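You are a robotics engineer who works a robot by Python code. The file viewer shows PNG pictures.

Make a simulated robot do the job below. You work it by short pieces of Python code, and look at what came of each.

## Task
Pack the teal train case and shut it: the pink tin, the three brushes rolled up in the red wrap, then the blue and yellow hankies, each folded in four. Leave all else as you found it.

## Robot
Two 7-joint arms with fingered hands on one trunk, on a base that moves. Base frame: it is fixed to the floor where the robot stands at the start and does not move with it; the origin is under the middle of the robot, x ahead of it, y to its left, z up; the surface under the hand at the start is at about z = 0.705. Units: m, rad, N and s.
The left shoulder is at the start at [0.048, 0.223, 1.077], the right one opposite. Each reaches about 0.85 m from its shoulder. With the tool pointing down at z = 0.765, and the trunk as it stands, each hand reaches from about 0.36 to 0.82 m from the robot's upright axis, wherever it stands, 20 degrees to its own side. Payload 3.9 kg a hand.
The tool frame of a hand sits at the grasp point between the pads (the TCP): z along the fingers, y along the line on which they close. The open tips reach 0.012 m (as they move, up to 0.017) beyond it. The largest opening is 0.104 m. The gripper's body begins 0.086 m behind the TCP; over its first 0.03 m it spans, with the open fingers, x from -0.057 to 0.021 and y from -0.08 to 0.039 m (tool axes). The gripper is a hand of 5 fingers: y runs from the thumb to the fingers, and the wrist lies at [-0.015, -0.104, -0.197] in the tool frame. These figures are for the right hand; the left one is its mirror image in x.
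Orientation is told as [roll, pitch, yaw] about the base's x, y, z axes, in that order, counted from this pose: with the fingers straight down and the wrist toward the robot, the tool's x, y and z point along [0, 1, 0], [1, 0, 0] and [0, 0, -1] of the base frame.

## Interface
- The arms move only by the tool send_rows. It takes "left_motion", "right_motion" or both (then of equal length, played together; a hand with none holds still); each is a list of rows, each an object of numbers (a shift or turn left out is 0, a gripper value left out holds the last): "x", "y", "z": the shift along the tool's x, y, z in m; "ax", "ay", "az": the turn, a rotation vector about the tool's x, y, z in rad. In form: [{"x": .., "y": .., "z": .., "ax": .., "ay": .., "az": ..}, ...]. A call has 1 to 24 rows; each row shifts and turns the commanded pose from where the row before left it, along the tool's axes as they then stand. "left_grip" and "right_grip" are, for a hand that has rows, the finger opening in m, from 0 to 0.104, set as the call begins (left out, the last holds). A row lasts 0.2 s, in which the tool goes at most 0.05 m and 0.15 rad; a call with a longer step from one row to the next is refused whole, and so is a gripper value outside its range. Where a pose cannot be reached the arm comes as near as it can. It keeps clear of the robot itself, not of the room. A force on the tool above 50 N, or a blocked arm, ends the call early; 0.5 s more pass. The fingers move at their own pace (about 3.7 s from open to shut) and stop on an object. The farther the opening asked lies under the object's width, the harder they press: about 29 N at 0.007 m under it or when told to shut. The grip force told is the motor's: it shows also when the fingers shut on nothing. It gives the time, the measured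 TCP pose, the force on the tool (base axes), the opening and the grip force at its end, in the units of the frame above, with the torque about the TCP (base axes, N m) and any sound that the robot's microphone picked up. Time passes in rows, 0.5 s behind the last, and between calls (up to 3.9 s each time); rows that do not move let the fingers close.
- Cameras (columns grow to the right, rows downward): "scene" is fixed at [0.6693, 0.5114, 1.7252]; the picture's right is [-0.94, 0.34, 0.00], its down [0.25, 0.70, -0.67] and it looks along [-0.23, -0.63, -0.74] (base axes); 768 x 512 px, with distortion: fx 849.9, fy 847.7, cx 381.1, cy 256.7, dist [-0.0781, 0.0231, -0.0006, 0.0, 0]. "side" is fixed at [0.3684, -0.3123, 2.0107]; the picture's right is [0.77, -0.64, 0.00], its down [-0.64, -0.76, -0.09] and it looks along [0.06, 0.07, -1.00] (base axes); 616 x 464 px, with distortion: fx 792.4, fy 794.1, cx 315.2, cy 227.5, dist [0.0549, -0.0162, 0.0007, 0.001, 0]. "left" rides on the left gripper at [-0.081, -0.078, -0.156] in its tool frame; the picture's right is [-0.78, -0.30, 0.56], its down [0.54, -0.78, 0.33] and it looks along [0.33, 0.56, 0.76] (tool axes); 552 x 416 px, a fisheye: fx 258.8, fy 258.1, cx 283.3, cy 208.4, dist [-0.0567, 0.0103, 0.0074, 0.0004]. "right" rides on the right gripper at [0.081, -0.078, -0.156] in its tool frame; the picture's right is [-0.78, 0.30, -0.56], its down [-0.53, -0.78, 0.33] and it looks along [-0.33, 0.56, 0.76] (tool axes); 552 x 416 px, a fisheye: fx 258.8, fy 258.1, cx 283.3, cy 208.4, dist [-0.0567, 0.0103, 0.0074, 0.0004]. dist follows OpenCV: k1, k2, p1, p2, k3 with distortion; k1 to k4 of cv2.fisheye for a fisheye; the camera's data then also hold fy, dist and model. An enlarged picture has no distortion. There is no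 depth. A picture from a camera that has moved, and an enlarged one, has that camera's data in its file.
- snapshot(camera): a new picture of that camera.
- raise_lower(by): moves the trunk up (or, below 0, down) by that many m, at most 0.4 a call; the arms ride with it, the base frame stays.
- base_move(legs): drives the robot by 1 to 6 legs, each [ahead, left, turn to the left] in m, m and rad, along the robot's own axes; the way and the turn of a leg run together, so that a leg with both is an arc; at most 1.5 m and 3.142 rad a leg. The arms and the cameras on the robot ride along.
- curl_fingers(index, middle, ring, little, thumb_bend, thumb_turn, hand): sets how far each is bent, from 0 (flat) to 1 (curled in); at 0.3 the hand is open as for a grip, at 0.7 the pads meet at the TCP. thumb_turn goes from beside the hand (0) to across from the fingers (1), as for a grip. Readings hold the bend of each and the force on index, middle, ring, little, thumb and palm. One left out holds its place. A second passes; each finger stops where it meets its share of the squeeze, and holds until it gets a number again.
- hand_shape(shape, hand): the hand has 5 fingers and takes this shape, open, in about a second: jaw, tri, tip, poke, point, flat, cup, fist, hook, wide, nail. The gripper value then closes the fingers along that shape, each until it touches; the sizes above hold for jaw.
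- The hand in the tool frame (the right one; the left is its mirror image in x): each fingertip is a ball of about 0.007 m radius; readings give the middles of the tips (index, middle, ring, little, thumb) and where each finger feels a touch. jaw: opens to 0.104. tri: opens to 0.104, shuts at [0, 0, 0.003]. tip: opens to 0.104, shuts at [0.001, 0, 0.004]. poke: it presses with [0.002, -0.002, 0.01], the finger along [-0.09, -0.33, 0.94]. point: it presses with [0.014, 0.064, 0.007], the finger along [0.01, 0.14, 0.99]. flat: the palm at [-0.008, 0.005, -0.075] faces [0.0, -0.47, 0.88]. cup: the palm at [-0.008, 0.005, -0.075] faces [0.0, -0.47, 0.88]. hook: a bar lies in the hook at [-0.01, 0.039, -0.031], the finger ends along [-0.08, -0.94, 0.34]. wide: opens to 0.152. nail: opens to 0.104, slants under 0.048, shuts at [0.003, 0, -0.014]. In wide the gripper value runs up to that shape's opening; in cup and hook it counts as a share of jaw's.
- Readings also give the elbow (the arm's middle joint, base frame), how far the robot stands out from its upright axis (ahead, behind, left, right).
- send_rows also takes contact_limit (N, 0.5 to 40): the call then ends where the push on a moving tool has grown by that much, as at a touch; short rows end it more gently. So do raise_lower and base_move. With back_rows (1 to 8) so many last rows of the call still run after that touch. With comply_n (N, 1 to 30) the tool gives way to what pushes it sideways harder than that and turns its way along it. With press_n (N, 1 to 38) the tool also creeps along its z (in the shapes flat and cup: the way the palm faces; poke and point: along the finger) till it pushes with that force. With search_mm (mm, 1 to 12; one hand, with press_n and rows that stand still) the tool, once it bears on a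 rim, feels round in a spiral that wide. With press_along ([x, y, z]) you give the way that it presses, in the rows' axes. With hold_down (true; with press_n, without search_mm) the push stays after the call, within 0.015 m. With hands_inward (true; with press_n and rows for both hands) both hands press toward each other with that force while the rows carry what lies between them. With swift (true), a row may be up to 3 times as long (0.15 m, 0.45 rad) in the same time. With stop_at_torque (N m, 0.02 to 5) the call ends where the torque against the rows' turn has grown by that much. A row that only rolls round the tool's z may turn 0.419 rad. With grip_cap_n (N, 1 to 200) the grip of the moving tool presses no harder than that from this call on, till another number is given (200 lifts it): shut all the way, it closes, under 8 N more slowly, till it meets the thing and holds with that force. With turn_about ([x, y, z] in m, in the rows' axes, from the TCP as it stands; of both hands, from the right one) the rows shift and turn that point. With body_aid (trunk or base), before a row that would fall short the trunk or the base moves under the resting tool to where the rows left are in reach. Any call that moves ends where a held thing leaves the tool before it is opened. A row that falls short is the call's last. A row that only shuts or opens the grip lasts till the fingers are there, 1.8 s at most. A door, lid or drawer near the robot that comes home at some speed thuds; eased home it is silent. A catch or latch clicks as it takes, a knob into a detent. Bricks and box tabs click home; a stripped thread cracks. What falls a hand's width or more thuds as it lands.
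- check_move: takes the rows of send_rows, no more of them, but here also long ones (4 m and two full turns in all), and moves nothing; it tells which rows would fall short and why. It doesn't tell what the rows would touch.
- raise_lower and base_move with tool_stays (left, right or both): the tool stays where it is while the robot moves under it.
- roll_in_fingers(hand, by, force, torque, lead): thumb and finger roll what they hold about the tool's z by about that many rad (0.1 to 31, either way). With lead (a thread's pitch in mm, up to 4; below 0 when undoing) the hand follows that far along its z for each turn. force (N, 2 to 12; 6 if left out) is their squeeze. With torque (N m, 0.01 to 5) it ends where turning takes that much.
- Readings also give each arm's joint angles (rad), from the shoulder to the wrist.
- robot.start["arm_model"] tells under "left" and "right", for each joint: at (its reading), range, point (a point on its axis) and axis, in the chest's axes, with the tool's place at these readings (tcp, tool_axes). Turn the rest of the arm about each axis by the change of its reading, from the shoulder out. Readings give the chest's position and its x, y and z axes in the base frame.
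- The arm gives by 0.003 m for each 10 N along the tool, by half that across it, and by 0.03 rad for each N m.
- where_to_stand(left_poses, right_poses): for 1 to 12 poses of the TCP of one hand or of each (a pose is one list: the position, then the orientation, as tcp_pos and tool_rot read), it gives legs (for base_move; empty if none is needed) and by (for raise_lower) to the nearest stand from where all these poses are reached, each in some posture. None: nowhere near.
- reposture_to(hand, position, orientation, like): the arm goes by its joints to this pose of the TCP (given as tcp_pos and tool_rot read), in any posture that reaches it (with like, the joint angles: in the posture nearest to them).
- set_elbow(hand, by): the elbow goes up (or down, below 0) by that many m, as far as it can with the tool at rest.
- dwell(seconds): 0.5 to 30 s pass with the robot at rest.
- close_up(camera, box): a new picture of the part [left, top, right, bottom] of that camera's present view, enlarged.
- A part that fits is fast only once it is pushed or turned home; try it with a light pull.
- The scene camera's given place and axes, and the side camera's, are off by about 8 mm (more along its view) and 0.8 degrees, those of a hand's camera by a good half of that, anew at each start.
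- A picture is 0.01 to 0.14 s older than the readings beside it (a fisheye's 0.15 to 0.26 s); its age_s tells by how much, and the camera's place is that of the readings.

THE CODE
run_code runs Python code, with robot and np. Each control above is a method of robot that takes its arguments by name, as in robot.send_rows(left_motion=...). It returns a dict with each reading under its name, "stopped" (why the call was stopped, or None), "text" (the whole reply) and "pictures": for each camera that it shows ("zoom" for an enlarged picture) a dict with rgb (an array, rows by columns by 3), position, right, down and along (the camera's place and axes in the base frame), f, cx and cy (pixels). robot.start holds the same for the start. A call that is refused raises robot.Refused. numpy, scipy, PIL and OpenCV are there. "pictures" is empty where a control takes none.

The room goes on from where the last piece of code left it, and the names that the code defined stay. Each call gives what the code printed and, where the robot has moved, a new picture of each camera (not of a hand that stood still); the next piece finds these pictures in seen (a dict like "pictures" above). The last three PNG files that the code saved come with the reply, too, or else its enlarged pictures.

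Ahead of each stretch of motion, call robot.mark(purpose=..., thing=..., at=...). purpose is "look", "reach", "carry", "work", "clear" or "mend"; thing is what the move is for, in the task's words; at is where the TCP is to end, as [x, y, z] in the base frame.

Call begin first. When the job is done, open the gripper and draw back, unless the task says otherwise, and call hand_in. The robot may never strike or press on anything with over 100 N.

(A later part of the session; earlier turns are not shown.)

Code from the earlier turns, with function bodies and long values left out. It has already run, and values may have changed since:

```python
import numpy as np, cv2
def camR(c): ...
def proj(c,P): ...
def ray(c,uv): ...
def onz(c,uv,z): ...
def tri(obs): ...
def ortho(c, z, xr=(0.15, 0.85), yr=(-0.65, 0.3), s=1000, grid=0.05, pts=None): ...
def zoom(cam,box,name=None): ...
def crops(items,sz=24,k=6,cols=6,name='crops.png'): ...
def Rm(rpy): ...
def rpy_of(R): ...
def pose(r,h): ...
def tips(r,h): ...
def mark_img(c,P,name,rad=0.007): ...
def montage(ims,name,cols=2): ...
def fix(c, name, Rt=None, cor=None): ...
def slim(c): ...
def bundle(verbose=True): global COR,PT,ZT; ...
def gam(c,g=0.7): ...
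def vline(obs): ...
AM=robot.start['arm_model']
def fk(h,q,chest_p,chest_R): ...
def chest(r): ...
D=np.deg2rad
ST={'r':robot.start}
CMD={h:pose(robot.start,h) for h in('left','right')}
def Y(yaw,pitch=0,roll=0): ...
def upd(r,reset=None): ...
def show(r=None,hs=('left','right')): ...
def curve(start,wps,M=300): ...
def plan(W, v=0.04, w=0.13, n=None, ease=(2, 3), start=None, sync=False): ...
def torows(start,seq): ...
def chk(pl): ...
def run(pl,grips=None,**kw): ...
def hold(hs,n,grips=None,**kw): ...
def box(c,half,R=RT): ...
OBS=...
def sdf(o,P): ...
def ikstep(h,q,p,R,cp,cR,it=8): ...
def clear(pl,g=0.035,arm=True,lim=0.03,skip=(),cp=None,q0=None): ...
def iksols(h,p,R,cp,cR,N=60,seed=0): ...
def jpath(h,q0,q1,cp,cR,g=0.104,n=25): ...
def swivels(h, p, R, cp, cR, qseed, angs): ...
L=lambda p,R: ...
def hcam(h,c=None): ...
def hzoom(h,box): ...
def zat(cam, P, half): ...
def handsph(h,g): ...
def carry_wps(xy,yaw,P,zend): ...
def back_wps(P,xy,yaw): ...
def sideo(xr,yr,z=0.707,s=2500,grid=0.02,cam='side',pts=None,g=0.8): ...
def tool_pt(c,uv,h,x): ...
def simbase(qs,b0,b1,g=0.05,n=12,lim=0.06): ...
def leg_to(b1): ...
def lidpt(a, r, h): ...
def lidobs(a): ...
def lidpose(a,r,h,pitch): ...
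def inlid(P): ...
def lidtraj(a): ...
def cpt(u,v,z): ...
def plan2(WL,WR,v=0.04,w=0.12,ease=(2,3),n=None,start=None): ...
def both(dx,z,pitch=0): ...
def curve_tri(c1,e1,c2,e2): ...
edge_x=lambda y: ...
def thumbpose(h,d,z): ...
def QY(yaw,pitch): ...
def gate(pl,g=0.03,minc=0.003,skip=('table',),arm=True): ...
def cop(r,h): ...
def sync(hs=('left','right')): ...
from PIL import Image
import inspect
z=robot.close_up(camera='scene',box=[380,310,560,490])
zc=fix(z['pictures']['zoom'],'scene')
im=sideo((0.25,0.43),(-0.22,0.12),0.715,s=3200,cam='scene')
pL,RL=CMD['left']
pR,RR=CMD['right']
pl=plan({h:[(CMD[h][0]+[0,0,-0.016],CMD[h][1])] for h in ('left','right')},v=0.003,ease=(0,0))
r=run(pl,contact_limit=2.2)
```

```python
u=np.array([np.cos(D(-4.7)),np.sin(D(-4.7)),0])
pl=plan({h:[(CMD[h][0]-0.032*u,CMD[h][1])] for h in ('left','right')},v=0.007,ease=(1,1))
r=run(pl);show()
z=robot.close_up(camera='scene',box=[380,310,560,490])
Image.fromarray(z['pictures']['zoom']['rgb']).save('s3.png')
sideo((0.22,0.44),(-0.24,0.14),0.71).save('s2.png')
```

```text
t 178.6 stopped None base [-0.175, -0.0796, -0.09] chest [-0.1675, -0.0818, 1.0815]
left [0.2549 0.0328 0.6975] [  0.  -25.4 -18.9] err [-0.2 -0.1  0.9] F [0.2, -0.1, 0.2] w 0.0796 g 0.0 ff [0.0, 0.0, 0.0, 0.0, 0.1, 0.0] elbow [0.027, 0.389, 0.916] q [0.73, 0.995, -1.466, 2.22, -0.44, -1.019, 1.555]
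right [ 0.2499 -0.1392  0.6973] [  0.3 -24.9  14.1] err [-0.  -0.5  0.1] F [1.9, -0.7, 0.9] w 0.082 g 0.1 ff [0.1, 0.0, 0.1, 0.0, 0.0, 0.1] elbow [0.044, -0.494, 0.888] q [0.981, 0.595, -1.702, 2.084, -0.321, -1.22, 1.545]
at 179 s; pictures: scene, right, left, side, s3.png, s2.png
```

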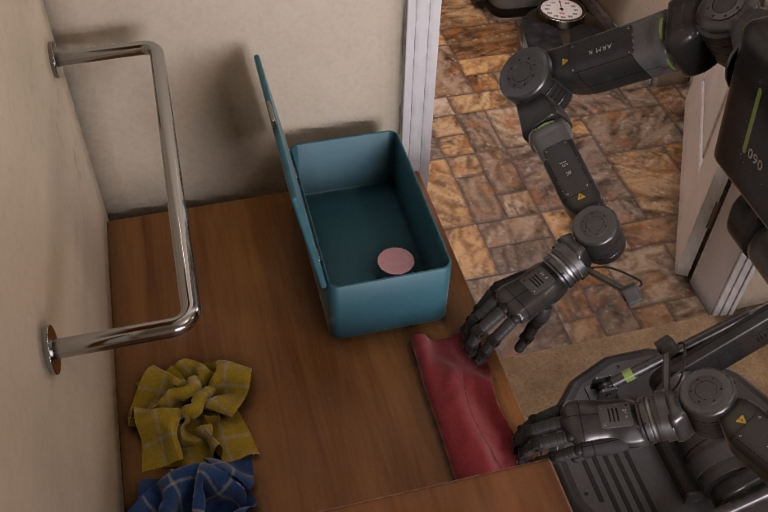

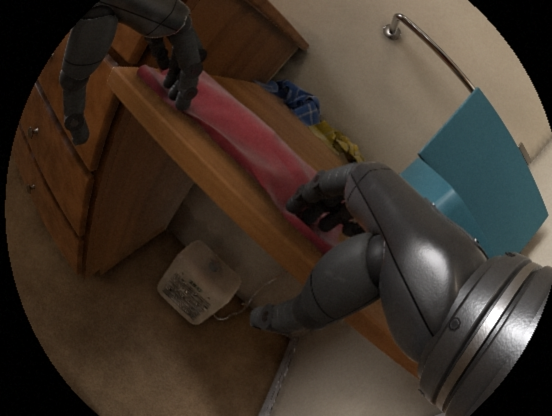

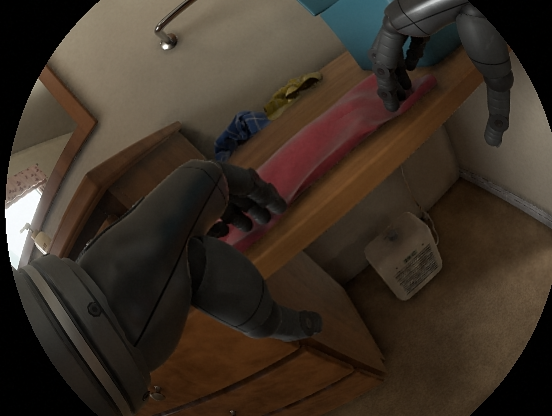

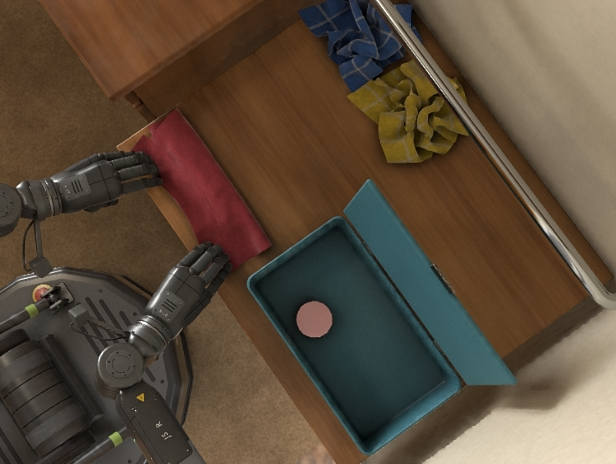

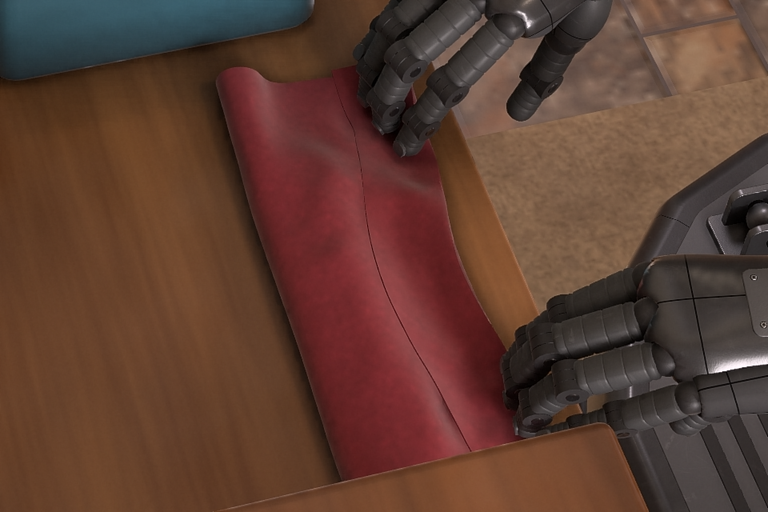

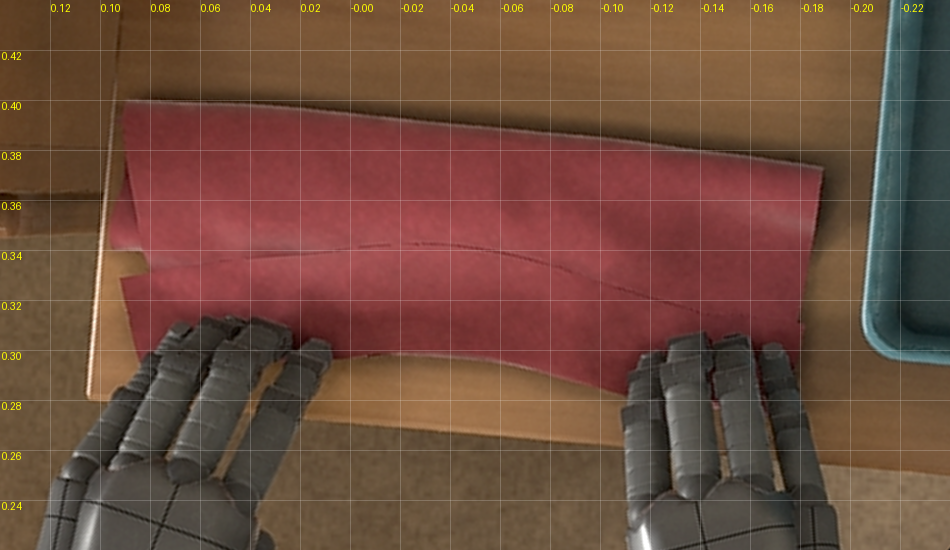

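```python
robot.mark(purpose='mend',thing='red wrap',at=[0.215,-0.137,0.696])
sync()
pL,RL=CMD['left'];pR,RR=CMD['right']
pl=plan2([(pL+0.004*u+[0,0,0.013],RL),(pL+0.027*u+[0,0,0.016],RL),(pL+0.030*u+[0,0,0.0],RL)],
         [(pR+0.002*u+[0,0,0.013],RR),(pR+0.015*u+[0,0,0.014],RR),(pR+0.017*u+[0,0,-0.001],RR)],v=0.011,ease=(1,1))
print(len(pl['left']))
r=run(pl);show()
dn=[0,-np.sin(D(25)),np.cos(D(25))]
pl={h:[CMD[h]]*3+[(CMD[h][0]-s*u,CMD[h][1]) for s in [0.002,0.005,0.009,0.013,0.018,0.023,0.028,0.033,0.038,0.043,0.047]] for h in ('left','right')}
r=run(pl,press_n=3,press_along=dn);show()
for h in ('left','right'):
    T=tips(r,h);print(h);print(np.c_[T,T[:,0]-edge_x(T[:,1])].round(4))
z=robot.close_up(camera='scene',box=[380,310,560,490])
Image.fromarray(z['pictures']['zoom']['rgb']).save('s3.png')
sideo((0.22,0.44),(-0.24,0.14),0.71).save('s2.png')
```

```text
6
t 181.1 stopped None base [-0.175, -0.0796, -0.09] chest [-0.1674, -0.0818, 1.0809]
left [0.2852 0.0304 0.6969] [  0.  -25.5 -18.9] err [ 0.4  0.1 -0.6] F [0.0, 0.0, 1.1] w 0.0796 g 0.0 ff [0.0, 0.0, 0.1, 0.1, 0.0, 0.0] elbow [0.038, 0.382, 0.914] q [0.768, 0.965, -1.428, 2.147, -0.37, -0.963, 1.522]
right [ 0.2665 -0.1404  0.6962] [  0.2 -25.1  14.1] err [-0.3  0.2 -0.1] F [2.3, -0.8, 2.5] w 0.0823 g 0.0 ff [0.1, 0.0, 0.1, 0.0, 0.0, 0.0] elbow [0.049, -0.493, 0.891] q [1.002, 0.59, -1.686, 2.042, -0.295, -1.18, 1.543]
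t 184.5 stopped None base [-0.175, -0.0796, -0.09] chest [-0.1679, -0.0818, 1.0809]
left [0.2384 0.0346 0.6957] [  0.  -25.7 -18.9] err [0. 0. 0.] F [1.1, -0.6, 3.3] w 0.0796 g 0.0 ff [0.0, 0.0, 0.1, 0.0, 0.1, 0.1] elbow [0.014, 0.392, 0.911] q [0.656, 1.007, -1.438, 2.251, -0.496, -1.035, 1.553]
right [ 0.2199 -0.1366  0.6962] [  0.2 -25.1  14.1] err [0. 0. 0.] F [2.8, -0.1, 3.1] w 0.0823 g 0.1 ff [0.0, 0.1, 0.1, 0.1, 0.1, 0.0] elbow [0.03, -0.495, 0.875] q [0.916, 0.602, -1.709, 2.15, -0.389, -1.285, 1.531]
left
[[ 0.2785  0.0137  0.7126  0.006 ]
 [ 0.2838  0.0306  0.7124  0.01  ]
 [ 0.2889  0.046   0.7171  0.0138]
 [ 0.2867  0.0629  0.7287  0.0102]
 [ 0.1987  0.0478  0.6729 -0.0766]]
right
[[ 0.2616 -0.1194  0.7126  0.0002]
 [ 0.267  -0.1359  0.7133  0.0069]
 [ 0.2675 -0.1523  0.715   0.0087]
 [ 0.2658 -0.1682  0.7286  0.0084]
 [ 0.1792 -0.1464  0.6734 -0.08  ]]
at 185 s; pictures: scene, right, left, side, s3.png, s2.png
```

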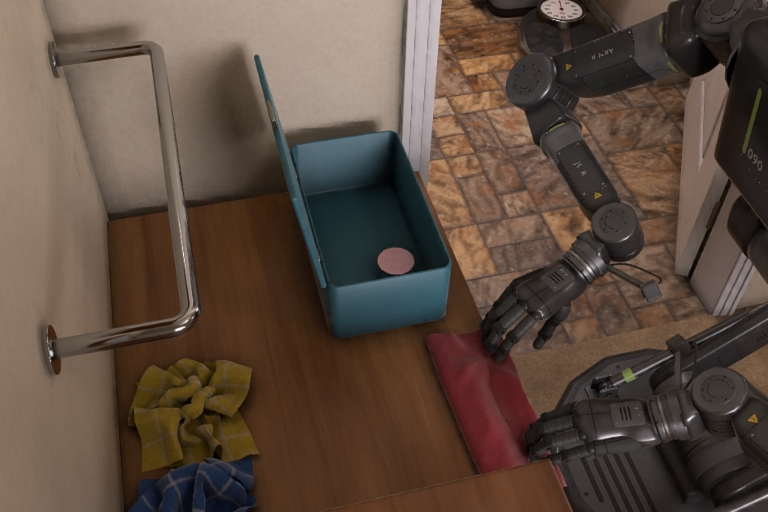

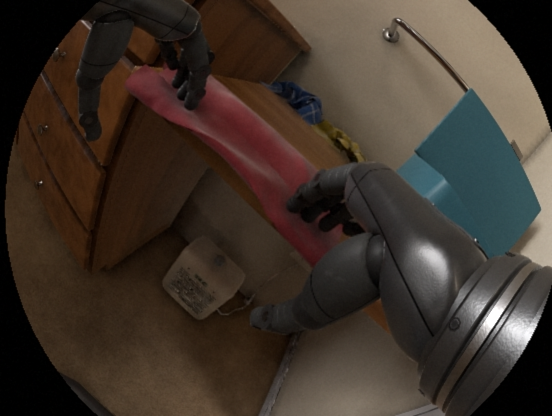

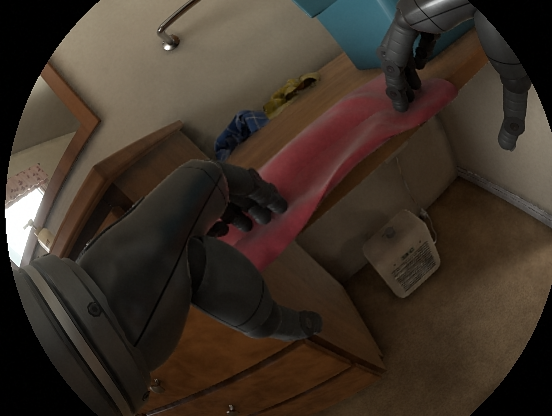

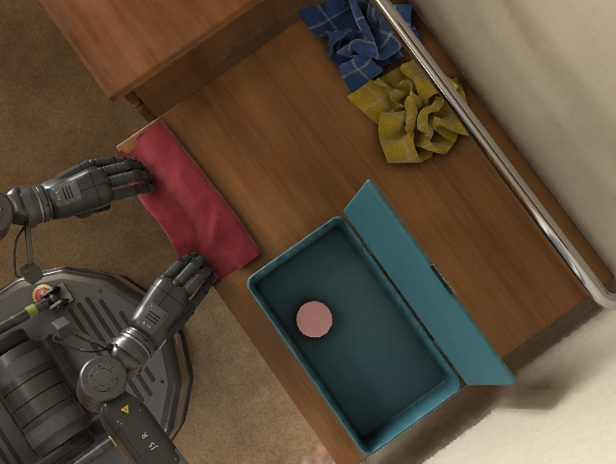

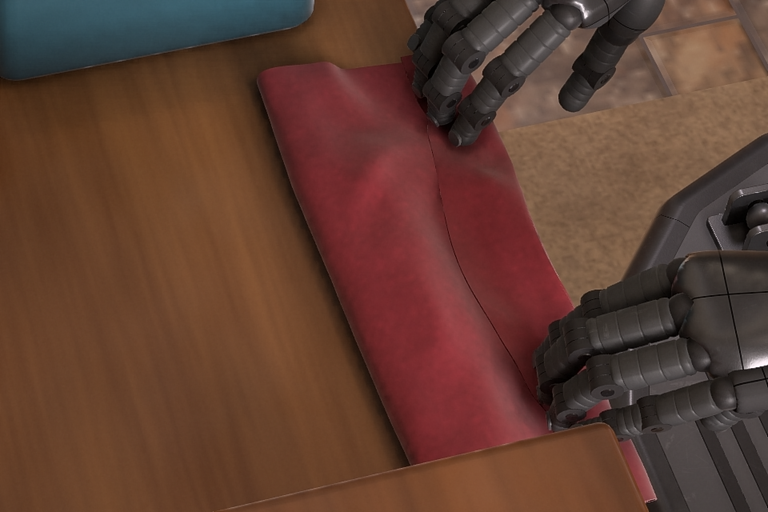

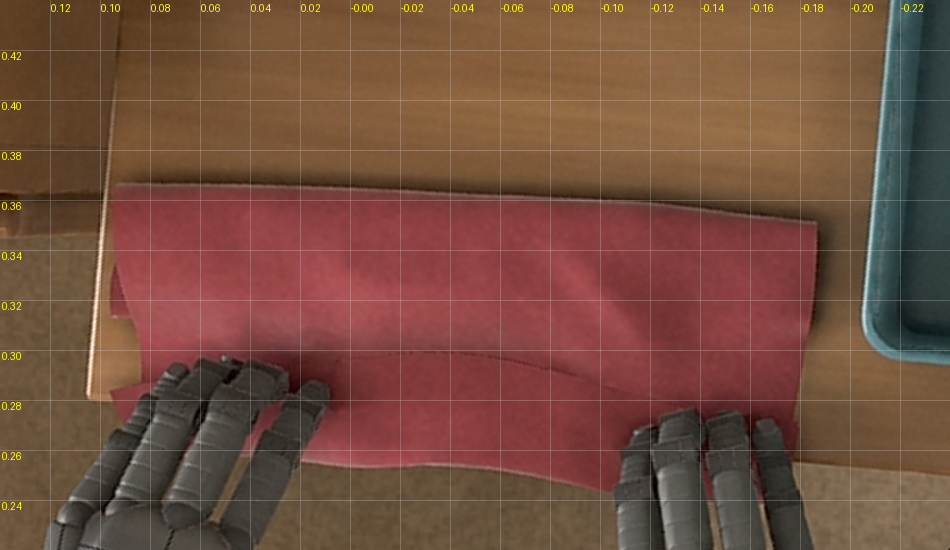

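```python
sync()
pL,RL=CMD['left'];pR,RR=CMD['right']
sL=[(0.005,0.0003),(0.010,0),(0.015,-0.001),(0.020,-0.003),(0.025,-0.007),(0.030,-0.011),(0.035,-0.014)]
sR=[(0.004,0.0003),(0.008,0),(0.012,-0.001),(0.016,-0.004),(0.021,-0.008),(0.026,-0.012),(0.031,-0.015)]
pl={'left':[(pL-a*u+[0,0,b],RL) for a,b in sL],'right':[(pR-a*u+[0,0,b],RR) for a,b in sR]}
print(chk(pl)['text'][:200])
r=run(pl,contact_limit=5);show()
z=robot.close_up(camera='scene',box=[400,310,600,510])
Image.fromarray(z['pictures']['zoom']['rgb']).save('s3.png')
sideo((0.20,0.42),(-0.24,0.14),0.71).save('s2.png')
```

```text
every row is in reach
left fingertips at the last pose, as now bent (base frame): [[0.243, 0.017, 0.697], [0.249, 0.034, 0.697], [0.253, 0.049, 0.701], [0.252, 0.066, 0.713], [0.164, 0.051, 0.657]]
right fingertips at the last pose, as now bent (base frame): [[0.231, -0.117, 0.696], [0.235, -0.134, 0.697], [0.237, -0.15, 0.7], [0.235, -0.166, 0.713], [0.148, -0.144, 0.657]]
every row is in reach
left fingertips at the last pose, as now bent (base frame): [[0.243, 0.017, 0.697], [0.249, 0.034, 0.697], [0.253, 0.049, 0.701], [0.252, 0.066, 0.713], [0.164, 0.051, 0.657]]
ri
t 186.7 stopped None base [-0.1751, -0.0796, -0.09] chest [-0.1676, -0.0817, 1.0804]
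left [0.2029 0.0375 0.6809] [  0.  -25.4 -18.9] err [-0.6  0.  -0.8] F [0.2, 0.0, 0.0] w 0.08 g 0.2 ff [0.1, 0.0, 0.1, 0.0, 0.0, 0.0] elbow [-0.004, 0.396, 0.904] q [0.557, 1.018, -1.461, 2.281, -0.618, -1.072, 1.592]
right [ 0.1885 -0.1338  0.6802] [  0.2 -24.9  14.1] err [-0.5  0.3 -1. ] F [2.3, -0.4, 0.9] w 0.0811 g 0.0 ff [0.0, 0.0, 0.0, 0.1, 0.0, 0.0] elbow [0.017, -0.492, 0.861] q [0.852, 0.599, -1.758, 2.168, -0.485, -1.332, 1.555]
at 187 s; pictures: scene, right, left, side, s3.png, s2.png
```

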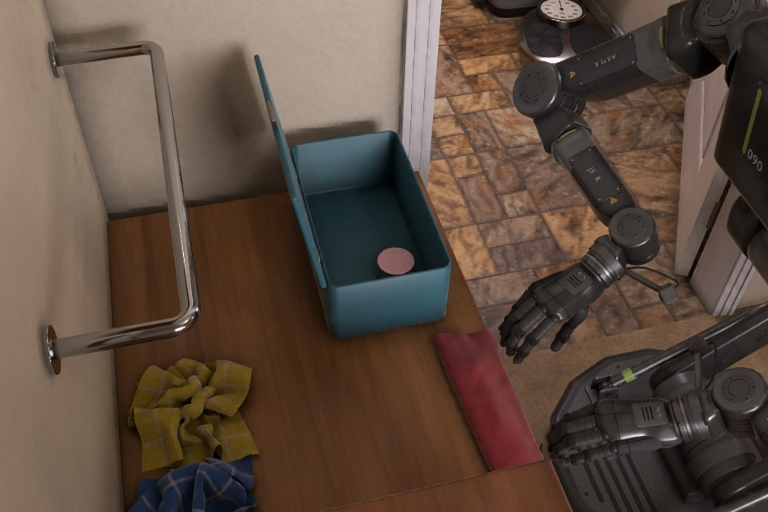

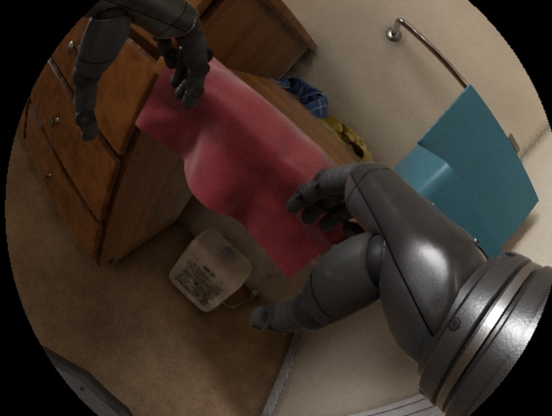

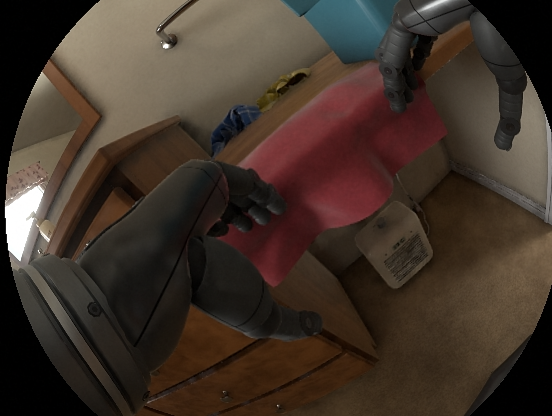

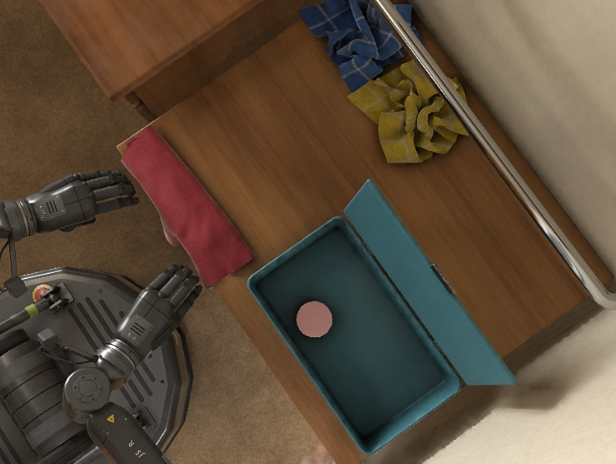

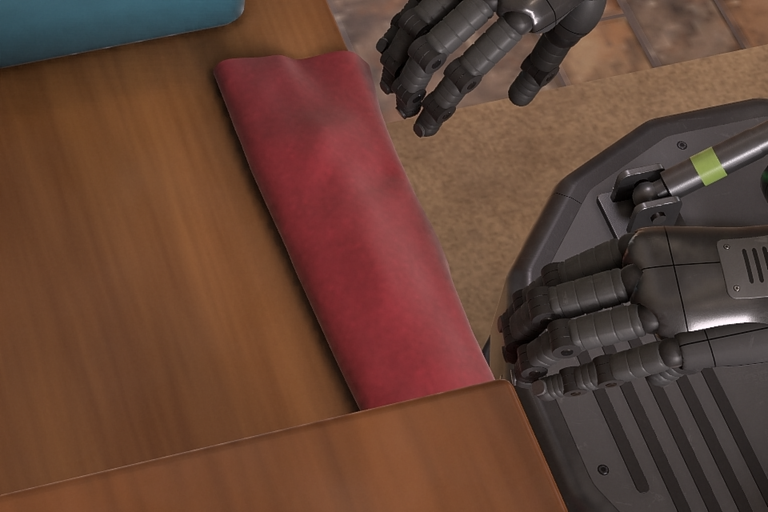

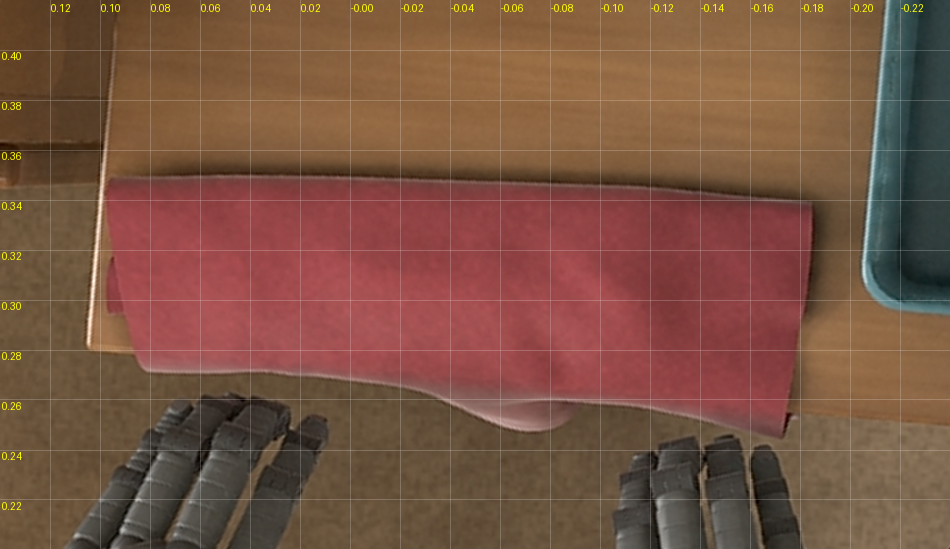

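```python
cl=hcam('left');cr=hcam('right')
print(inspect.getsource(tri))
print(tri([(cl,(445,132)),(cr,(290,278))]) if False else '')
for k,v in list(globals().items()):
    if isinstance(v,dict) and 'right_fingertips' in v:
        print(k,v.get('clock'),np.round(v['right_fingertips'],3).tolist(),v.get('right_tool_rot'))
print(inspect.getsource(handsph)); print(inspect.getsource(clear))
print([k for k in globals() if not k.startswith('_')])
```

```text
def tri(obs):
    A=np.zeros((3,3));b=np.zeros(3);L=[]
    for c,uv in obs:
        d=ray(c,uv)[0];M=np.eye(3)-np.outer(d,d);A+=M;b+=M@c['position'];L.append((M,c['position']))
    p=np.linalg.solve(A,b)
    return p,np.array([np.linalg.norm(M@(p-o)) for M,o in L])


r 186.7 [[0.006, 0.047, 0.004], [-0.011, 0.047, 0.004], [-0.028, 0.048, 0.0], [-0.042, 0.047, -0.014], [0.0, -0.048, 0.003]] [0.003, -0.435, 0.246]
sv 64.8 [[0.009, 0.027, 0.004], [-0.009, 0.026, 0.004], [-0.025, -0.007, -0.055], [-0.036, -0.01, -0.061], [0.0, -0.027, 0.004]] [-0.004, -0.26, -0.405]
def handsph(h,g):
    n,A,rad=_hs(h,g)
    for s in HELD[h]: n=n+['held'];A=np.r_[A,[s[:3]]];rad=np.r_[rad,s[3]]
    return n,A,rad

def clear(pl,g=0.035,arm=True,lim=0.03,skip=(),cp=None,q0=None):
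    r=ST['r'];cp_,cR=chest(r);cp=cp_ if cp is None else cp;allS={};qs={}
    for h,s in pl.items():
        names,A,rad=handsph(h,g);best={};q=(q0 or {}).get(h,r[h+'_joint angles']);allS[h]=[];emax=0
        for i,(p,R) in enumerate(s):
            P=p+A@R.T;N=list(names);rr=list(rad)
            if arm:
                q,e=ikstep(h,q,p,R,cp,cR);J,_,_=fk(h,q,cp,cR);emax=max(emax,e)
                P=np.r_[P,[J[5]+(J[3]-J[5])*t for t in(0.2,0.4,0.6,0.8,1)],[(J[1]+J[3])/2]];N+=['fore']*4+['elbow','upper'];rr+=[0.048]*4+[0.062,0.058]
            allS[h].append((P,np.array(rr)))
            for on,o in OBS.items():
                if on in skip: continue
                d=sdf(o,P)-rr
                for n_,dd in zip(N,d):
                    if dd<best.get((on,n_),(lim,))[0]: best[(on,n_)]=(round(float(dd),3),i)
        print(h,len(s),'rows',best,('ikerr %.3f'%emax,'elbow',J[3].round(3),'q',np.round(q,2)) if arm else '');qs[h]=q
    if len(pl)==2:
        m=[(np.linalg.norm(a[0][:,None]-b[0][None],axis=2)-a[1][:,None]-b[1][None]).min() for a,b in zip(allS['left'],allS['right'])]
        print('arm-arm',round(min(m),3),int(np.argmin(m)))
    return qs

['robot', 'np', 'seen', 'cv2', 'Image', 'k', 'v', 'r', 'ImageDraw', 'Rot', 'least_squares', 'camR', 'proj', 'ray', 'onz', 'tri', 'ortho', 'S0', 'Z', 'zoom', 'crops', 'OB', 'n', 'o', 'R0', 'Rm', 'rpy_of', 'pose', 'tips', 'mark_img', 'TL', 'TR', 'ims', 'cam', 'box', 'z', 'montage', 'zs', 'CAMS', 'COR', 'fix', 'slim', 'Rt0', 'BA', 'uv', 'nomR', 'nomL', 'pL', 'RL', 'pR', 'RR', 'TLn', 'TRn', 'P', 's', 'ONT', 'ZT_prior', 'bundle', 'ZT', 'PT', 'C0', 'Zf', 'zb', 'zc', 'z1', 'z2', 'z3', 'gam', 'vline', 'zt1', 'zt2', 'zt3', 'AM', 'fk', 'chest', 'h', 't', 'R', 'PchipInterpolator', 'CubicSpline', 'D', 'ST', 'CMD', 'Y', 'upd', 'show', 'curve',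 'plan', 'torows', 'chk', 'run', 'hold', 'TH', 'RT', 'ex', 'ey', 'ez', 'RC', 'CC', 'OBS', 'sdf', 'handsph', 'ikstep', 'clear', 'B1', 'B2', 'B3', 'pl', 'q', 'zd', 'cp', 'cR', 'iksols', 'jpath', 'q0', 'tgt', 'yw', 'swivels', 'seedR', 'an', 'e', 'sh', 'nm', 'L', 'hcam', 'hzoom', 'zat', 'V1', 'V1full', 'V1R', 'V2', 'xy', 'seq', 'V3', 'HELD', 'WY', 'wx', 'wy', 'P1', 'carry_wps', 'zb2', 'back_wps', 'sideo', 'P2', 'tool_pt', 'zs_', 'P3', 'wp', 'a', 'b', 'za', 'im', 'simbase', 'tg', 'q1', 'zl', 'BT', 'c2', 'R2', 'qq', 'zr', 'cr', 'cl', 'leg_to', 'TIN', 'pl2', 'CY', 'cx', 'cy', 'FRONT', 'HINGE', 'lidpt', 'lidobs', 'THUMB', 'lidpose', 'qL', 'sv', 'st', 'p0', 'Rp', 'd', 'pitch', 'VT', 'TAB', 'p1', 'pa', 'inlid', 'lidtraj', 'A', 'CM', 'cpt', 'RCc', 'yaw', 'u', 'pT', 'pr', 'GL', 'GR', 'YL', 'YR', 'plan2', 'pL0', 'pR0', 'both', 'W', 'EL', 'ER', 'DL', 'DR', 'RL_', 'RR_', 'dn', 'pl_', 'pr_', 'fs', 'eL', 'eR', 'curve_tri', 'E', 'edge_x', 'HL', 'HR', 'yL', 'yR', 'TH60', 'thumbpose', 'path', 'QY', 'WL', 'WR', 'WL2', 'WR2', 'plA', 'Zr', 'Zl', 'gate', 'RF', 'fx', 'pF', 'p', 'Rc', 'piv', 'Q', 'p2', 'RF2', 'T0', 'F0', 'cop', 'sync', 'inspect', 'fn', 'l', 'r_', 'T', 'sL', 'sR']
at 188 s; pictures: none, as the robot has not moved
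```

```python
print(tri([(cl,(445,132)),(cr,(290,278))]),tri([(cl,(276,287)),(cr,(137,122))]))
sync()
pL,RL=CMD['left'];pR,RR=CMD['right']
WL=[(pL+[-0.008,0.04,0.03],RL),((0.19,0.16,0.76),Y(-14,-25)),((0.19,0.21,0.77),Y(-10,-25))]
WR=[(pR+[0.0,0.01,0.03],RR),((0.225,-0.07,0.735),Y(8,-26)),((0.255,-0.035,0.728),Y(3,-27))]
pl=plan2(WL,WR,v=0.035)
q=gate(pl,0.08,skip=())
```

```text
(array([ 0.2467, -0.1747,  0.6231]), array([0.0004, 0.0004])) (array([0.2617, 0.079 , 0.6264]), array([0.0023, 0.0023]))
left 8 rows {('table', 'tip'): (0.023, 0)} ('ikerr 0.000', 'elbow', array([-0.085,  0.465,  1.098]), 'q', array([ 0.56,  1.71, -1.41,  2.49, -0.7 , -0.85,  2.02]))
right 8 rows {('table', 'tip'): (0.019, 0)} ('ikerr 0.000', 'elbow', array([ 0.073, -0.362,  0.841]), 'q', array([ 0.9 ,  0.17, -1.6 ,  1.91, -0.35, -1.61,  1.48]))
arm-arm 0.045 0
every row is in reach
left fingertips at the last pose, as now bent (base frame): [[0.234, 0.196, 0.786], [0.237, 0.213, 0.786], [0.239, 0.229, 0.79], [0.235, 0.245, 0.802], [0.149, 0.218, 0.747]]
right fingertips at the last pose, as now bent (base frame): [[0.299, -0.027, 0.746], [0.3, -0.044, 0.746], [0.3, -0.06, 0.75], [0.293, -0.076, 0.762], [0.214, -0.037, 0.704]]
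at 188 s; pictures: scene, side
```

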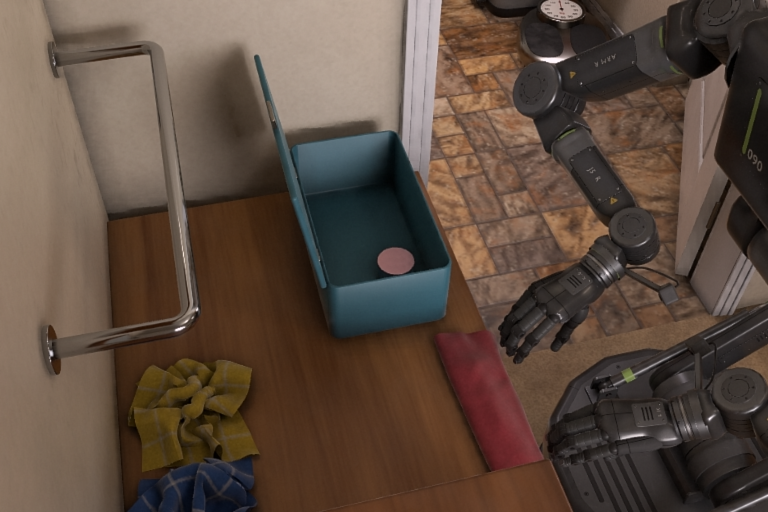

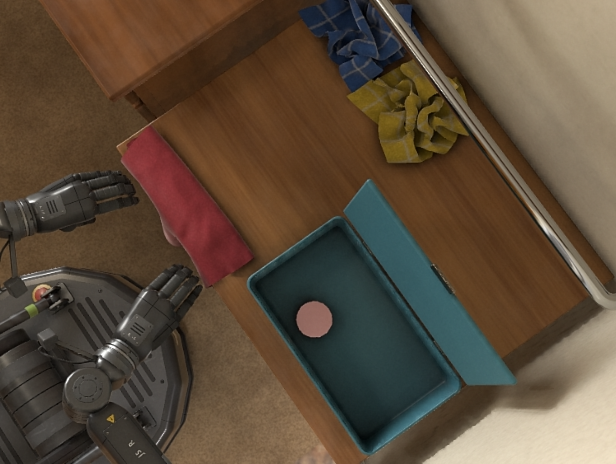

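```python
print({h:[j['range'] for j in AM[h]['joints']] if 'joints' in AM[h] else AM[h].keys() for h in AM})
WL=[(pL+[-0.004,0.035,0.035],RL),((0.22,0.16,0.77),Y(-14,-25)),((0.24,0.21,0.80),Y(-10,-25))]
WR=[(pR+[0.0,0.01,0.03],RR),((0.225,-0.07,0.735),Y(11,-26)),((0.255,-0.032,0.728),Y(9,-27))]
pl=plan2(WL,WR,v=0.035)
q=gate(pl,0.08,skip=())
robot.mark(purpose='reach',thing='red wrap',at=[0.255,-0.032,0.728])
r=run(pl);show()
r=upd(robot.hand_shape(shape='flat',hand='right'));show()
print(r['text'][-1200:])
print(tips(r,'right').round(4))
```

```text
{'left': dict_keys(['at', 'range', 'point', 'axis', 'slides', 'tcp', 'tool_axes']), 'right': dict_keys(['at', 'range', 'point', 'axis', 'slides', 'tcp', 'tool_axes'])}
left 9 rows {('table', 'tip'): (0.022, 0)} ('ikerr 0.000', 'elbow', array([-0.083,  0.466,  1.093]), 'q', array([ 0.71,  1.69, -1.3 ,  2.45, -0.36, -0.73,  1.82]))
right 9 rows {('table', 'tip'): (0.019, 0)} ('ikerr 0.000', 'elbow', array([ 0.076, -0.378,  0.849]), 'q', array([ 0.93,  0.22, -1.62,  1.94, -0.32, -1.5 ,  1.46]))
arm-arm 0.043 0
every row is in reach
left fingertips at the last pose, as now bent (base frame): [[0.284, 0.196, 0.816], [0.287, 0.213, 0.816], [0.289, 0.229, 0.82], [0.285, 0.245, 0.832], [0.199, 0.218, 0.777]]
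right fingertips at the last pose, as now bent (base frame): [[0.298, -0.02, 0.746], [0.301, -0.036, 0.746], [0.302, -0.052, 0.75], [0.297, -0.068, 0.762], [0.215, -0.039, 0.704]]
t 190.5 stopped None base [-0.1751, -0.0796, -0.09] chest [-0.1675, -0.0804, 1.0805]
left [0.241  0.2106 0.7999] [  0.  -24.9 -10.1] err [ 1.   0.6 -0.1] F [0.1, -0.1, 0.0] w 0.08 g 0.0 ff [0.0, 0.1, 0.1, 0.1, 0.1, 0.1] elbow [-0.083, 0.463, 1.097] q [0.67, 1.693, -1.26, 2.443, -0.363, -0.723, 1.827]
right [ 0.2556 -0.032   0.7283] [  0.1 -26.9   9. ] err [0.6 0.  0.3] F [2.3, -1.0, 1.0] w 0.0811 g 0.0 ff [0.0, 0.1, 0.0, 0.1, 0.1, 0.1] elbow [0.075, -0.3799, 0.848] q [0.927, 0.218, -1.609, 1.939, -0.321, -1.497, 1.45]
t 191.4 stopped None base [-0.175, -0.0796, -0.09] chest [-0.1675, -0.0803, 1.0806]
left [0.2408 0.2105 0.7995] [  0.  -24.9 -10.1] err [ 0.8  0.5 -0.5] F [0.1, -0.1, -0.1] w 0.08 g 0.1 ff [0.1, 0.1, 0.0, 0.1, 0.0, 0.1] elbow [-0.083, 0.463, 1.097] q [0.67, 1.691, -1.262, 2.443, -0.363, -0.724, 1.827]
right [ 0.2555 -0.0321  0.7286] [  0.1 -26.9   8.5] err [ 0.5 -0.1  0.6] F [2.3, -0.8, 1.1] w 0.096 g 0.1 ff [0.0, 0.1, 0.0, 0.0, 0.0, 0.0] elbow [0.075, -0.379, 0.847] q [0.925, 0.213, -1.607, 1.937, -0.321, -1.508, 1.45]
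eft_bend: [0.39, 0.39, 0.39, 0.4, 0.39, 0.99]
left_finger forces: [0.1, 0.1, 0.0, 0.1, 0.0, 0.1]
left_fingertips: [[-0.0057, 0.0471, 0.004], [0.0109, 0.0471, 0.0042], [0.0271, 0.049, -0.0002], [0.0424, 0.0472, -0.0139], [-0.0004, -0.0476, 0.0024]]
left_joint angles: [0.67, 1.691, -1.262, 2.443, -0.363, -0.724, 1.827]
left_elbow: [-0.083, 0.463, 1.097]
right_tcp_pos: [0.2555, -0.0321, 0.7286]
right_tool_rot: [0.002, -0.47, 0.148]
right_wrist_force: [2.3, -0.8, 1.1]
right_wrist_torque: [0.04, 0.3, 0.17]
right_grip_width: 0.096
right_grasp_force: 0.1
right_shape: flat
right_bend: [0.03, 0.02, 0.04, 0.09, 0.33, 0.12]
right_finger forces: [0.0, 0.1, 0.0, 0.0, 0.0, 0.0]
right_fingertips: [[0.0103, 0.094, -0.0221], [-0.0112, 0.104, -0.0168], [-0.0316, 0.0938, -0.0199], [-0.0528, 0.0705, -0.0287], [0.047, 0.0527, -0.0449]]
right_joint angles: [0.925, 0.213, -1.607, 1.937, -0.321, -1.508, 1.45]
right_elbow: [0.075, -0.379, 0.847]
trunk travel left (down, up): [-0.198, 0.194]
robot x, y, heading: [-0.175, -0.0796, -0.09]
stands out: [0.52, 0.42, 0.62, 0.33]
chest position: [-0.1675, -0.0803, 1.0806]
chest axes: [[0.9866, -0.0916, -0.135], [0.0922, 0.9957, -0.0019], [0.1346, -0.0106, 0.9908]]
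[[ 0.327  -0.0111  0.7909]
 [ 0.3414 -0.0307  0.7907]
 [ 0.334  -0.0524  0.7888]
 [ 0.3127 -0.077   0.786 ]
 [ 0.2749  0.0182  0.7926]]
at 191 s; pictures: scene, right, left, side
```

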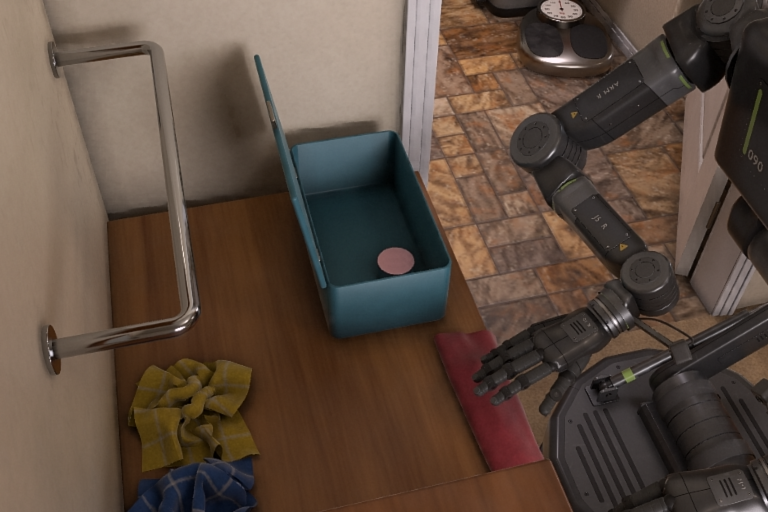

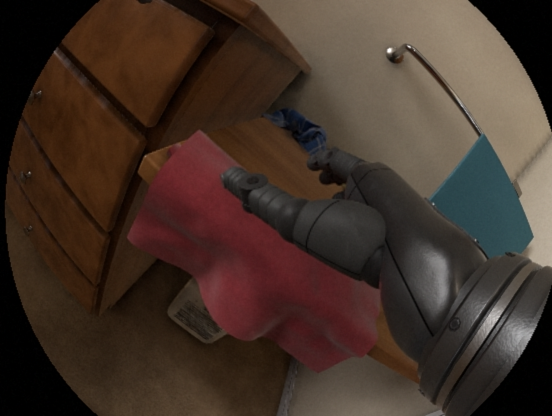

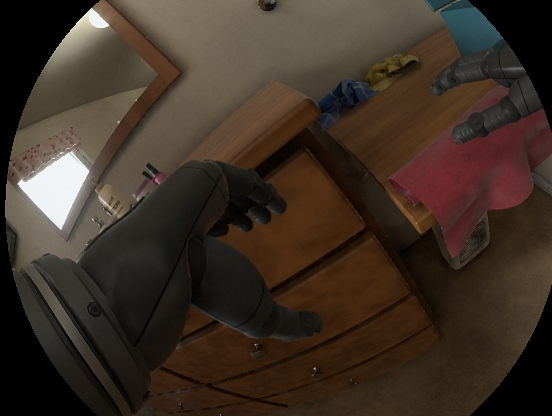

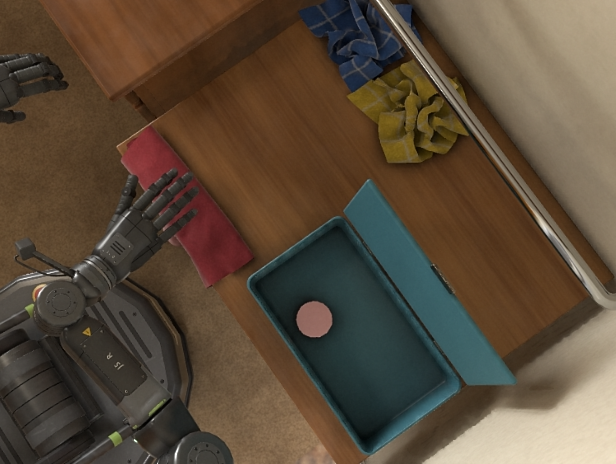

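```python
z=hzoom('left',[360,130,480,250]);gam(z,0.6).save('s1.png')
z=hzoom('left',[400,20,552,172]);gam(z,0.6).save('s2.png')
r=robot.snapshot(camera='right');print([k for k in r.keys()])
print(r['text'][:1500])
```

```text
['stopped', 'text', 'taken', 'pictures']
taken
at 191 s; pictures: s1.png, s2.png
```

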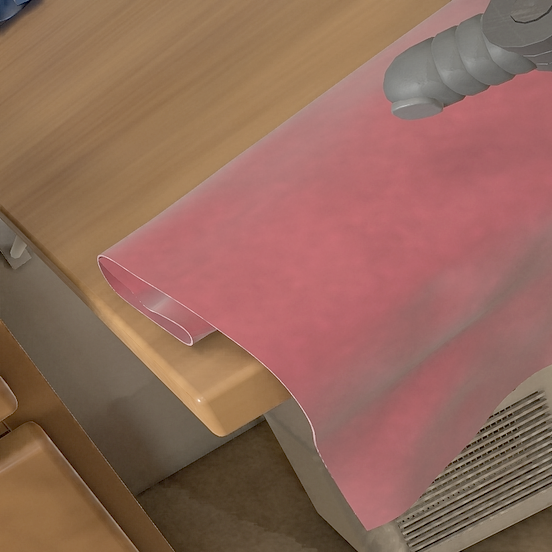

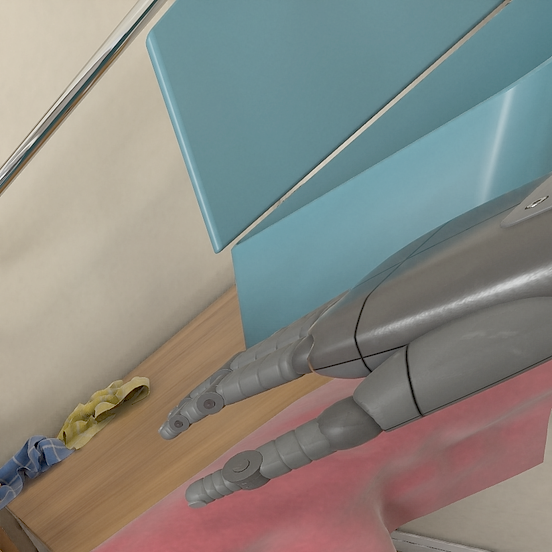

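```python
sync(('right',))
pR,RR=CMD['right'];RF=Y(8,-27.5,-1.5)
robot.mark(purpose='work',thing='red wrap',at=[0.37,-0.043,0.665])
print('tips at RF',(np.array(ST['r']['right_fingertips'])@RF.T).round(3))
pl=plan({'right':[((0.260,-0.033,0.678),RF)]},v=0.018,ease=(1,2))
r=run(pl);show(hs=('right',));print(r['right_bend'],tips(r,'right').round(3))
F0={'right':np.array(r['right_wrist_force'])};T0={'right':np.array(r['right_wrist_torque'])}
pl=plan({'right':[((0.260,-0.033,0.654),RF)]},v=0.003,ease=(0,0))
r=run(pl,contact_limit=2.5);show(hs=('right',));print(r['right_bend'],tips(r,'right').round(3))
dF=np.array(r['right_wrist_force'])-F0['right'];dT=np.array(r['right_wrist_torque'])-T0['right'];print(dF,dT,'cop x,y',-dT[1]/dF[2],dT[0]/dF[2])
z=hzoom('left',[340,60,540,260]);gam(z,0.6).save('s1.png')
```

```text
tips at RF [[ 0.071  0.021  0.063]
 [ 0.085  0.001  0.063]
 [ 0.077 -0.021  0.062]
 [ 0.055 -0.045  0.059]
 [ 0.02   0.051  0.063]]
t 192.9 stopped None base [-0.175, -0.0796, -0.09] chest [-0.1678, -0.0803, 1.0811]
right [ 0.2597 -0.0329  0.678 ] [ -1.4 -27.4   8.5] err [-0.3  0.1  0. ] F [2.4, -0.9, 1.0] w 0.096 g 0.0 ff [0.1, 0.0, 0.1, 0.0, 0.0, 0.0] elbow [0.063, -0.373, 0.834] q [0.871, 0.197, -1.663, 1.791, -0.41, -1.428, 1.529]
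[0.0, 0.0, 0.0, 0.03, 0.32, 0.0] [[ 0.332 -0.01   0.744]
 [ 0.346 -0.03   0.743]
 [ 0.34  -0.054  0.745]
 [ 0.316 -0.078  0.742]
 [ 0.283  0.014  0.744]]
STOPPED stopped in row 8 (right hand): the force on the tool changed by as much as was asked; the commanded pose now lies on the row's line, as far along as the tool got
t 194.9 stopped stopped in row 8 (right hand): the force on the tool changed by as much as was asked; the commanded pose now lies on the row's line, as far along as the tool got base [-0.175, -0.0796, -0.09] chest [-0.1679, -0.0803, 1.0811]
right [ 0.26   -0.0333  0.6627] [ -1.7 -27.8   8.6] err [0. 0. 0.] F [2.5, -0.8, 1.9] w 0.096 g 0.1 ff [0.0, 0.1, 0.0, 0.0, 0.0, 0.0] elbow [0.057, -0.371, 0.829] q [0.848, 0.194, -1.672, 1.745, -0.445, -1.396, 1.552]
[0.0, 0.0, 0.0, 0.02, 0.32, 0.0] [[ 0.331 -0.01   0.73 ]
 [ 0.345 -0.03   0.729]
 [ 0.339 -0.054  0.73 ]
 [ 0.316 -0.079  0.728]
 [ 0.283  0.014  0.729]]
[0.1 0.1 0.9] [-0.06 -0.04 -0.01] cop x,y 0.044444444444444425 -0.06666666666666667
at 195 s; pictures: scene, right, side, s1.png
```

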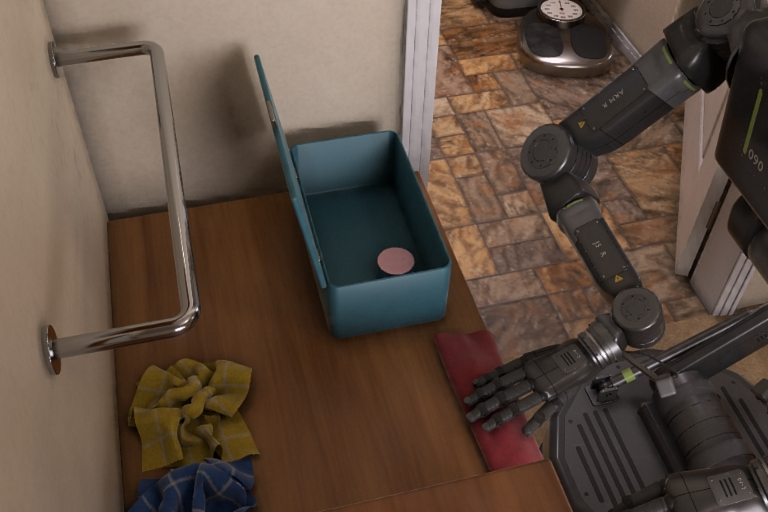

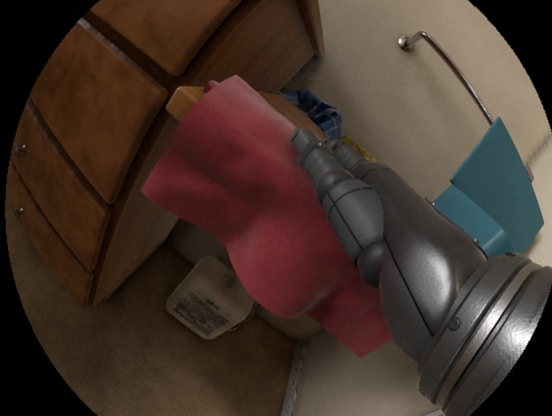

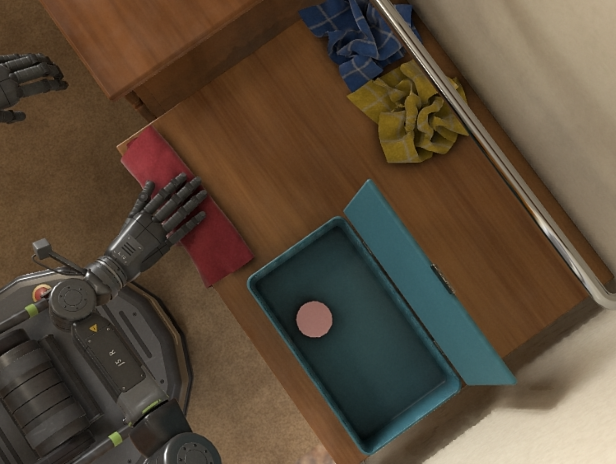

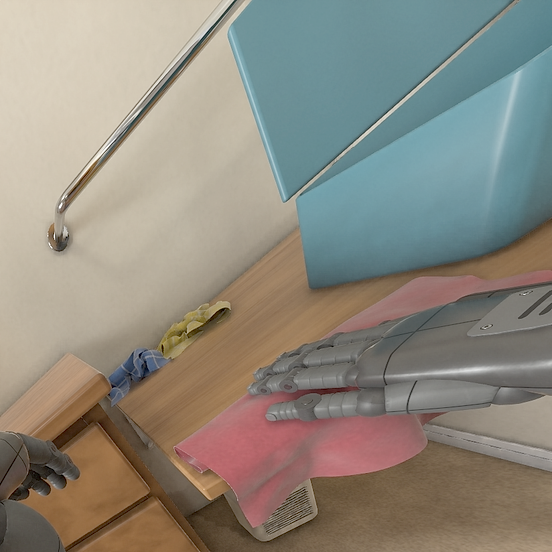

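```python
p0,R0_=CMD['right'];uu=np.array([np.cos(D(-4)),np.sin(D(-4)),0])
RF2=Y(8,-27,0.5)
pl=plan({'right':[(p0+0.08*uu,RF2)]},v=0.008,ease=(2,1))
pl['right']=[CMD['right']]*2+pl['right'];print(len(pl['right']))
r=run(pl,press_n=4.5);show(hs=('right',));print(r['right_bend'],tips(r,'right').round(3))
dF=np.array(r['right_wrist_force'])-F0['right'];dT=np.array(r['right_wrist_torque'])-T0['right'];print(dF,dT,'cop x,y',-(dT[1]-0.06*dF[0])/dF[2],(dT[0]+0.06*dF[1])/dF[2])
z=hzoom('left',[340,60,540,260]);gam(z,0.6).save('s1.png')
sideo((0.24,0.48),(-0.24,0.14),0.71).save('s2.png')
```

```text
14
t 198.3 stopped None base [-0.175, -0.0796, -0.09] chest [-0.1681, -0.0804, 1.0811]
right [ 0.3401 -0.0381  0.6615] [  0.9 -27.3   7.8] err [0. 0. 0.] F [1.6, -0.3, 5.4] w 0.096 g 0.1 ff [0.0, 0.0, 0.0, 0.0, 0.1, 0.0] elbow [0.076, -0.368, 0.845] q [0.916, 0.178, -1.562, 1.546, -0.347, -1.157, 1.545]
[0.0, 0.0, 0.0, 0.01, 0.7, 0.0] [[ 0.412 -0.017  0.728]
 [ 0.426 -0.037  0.726]
 [ 0.421 -0.061  0.727]
 [ 0.398 -0.086  0.728]
 [ 0.363  0.005  0.729]]
[-0.8  0.6  4.4] [ 0.14 -0.18 -0.02] cop x,y 0.03 0.04
at 199 s; pictures: scene, right, side, s1.png, s2.png
```

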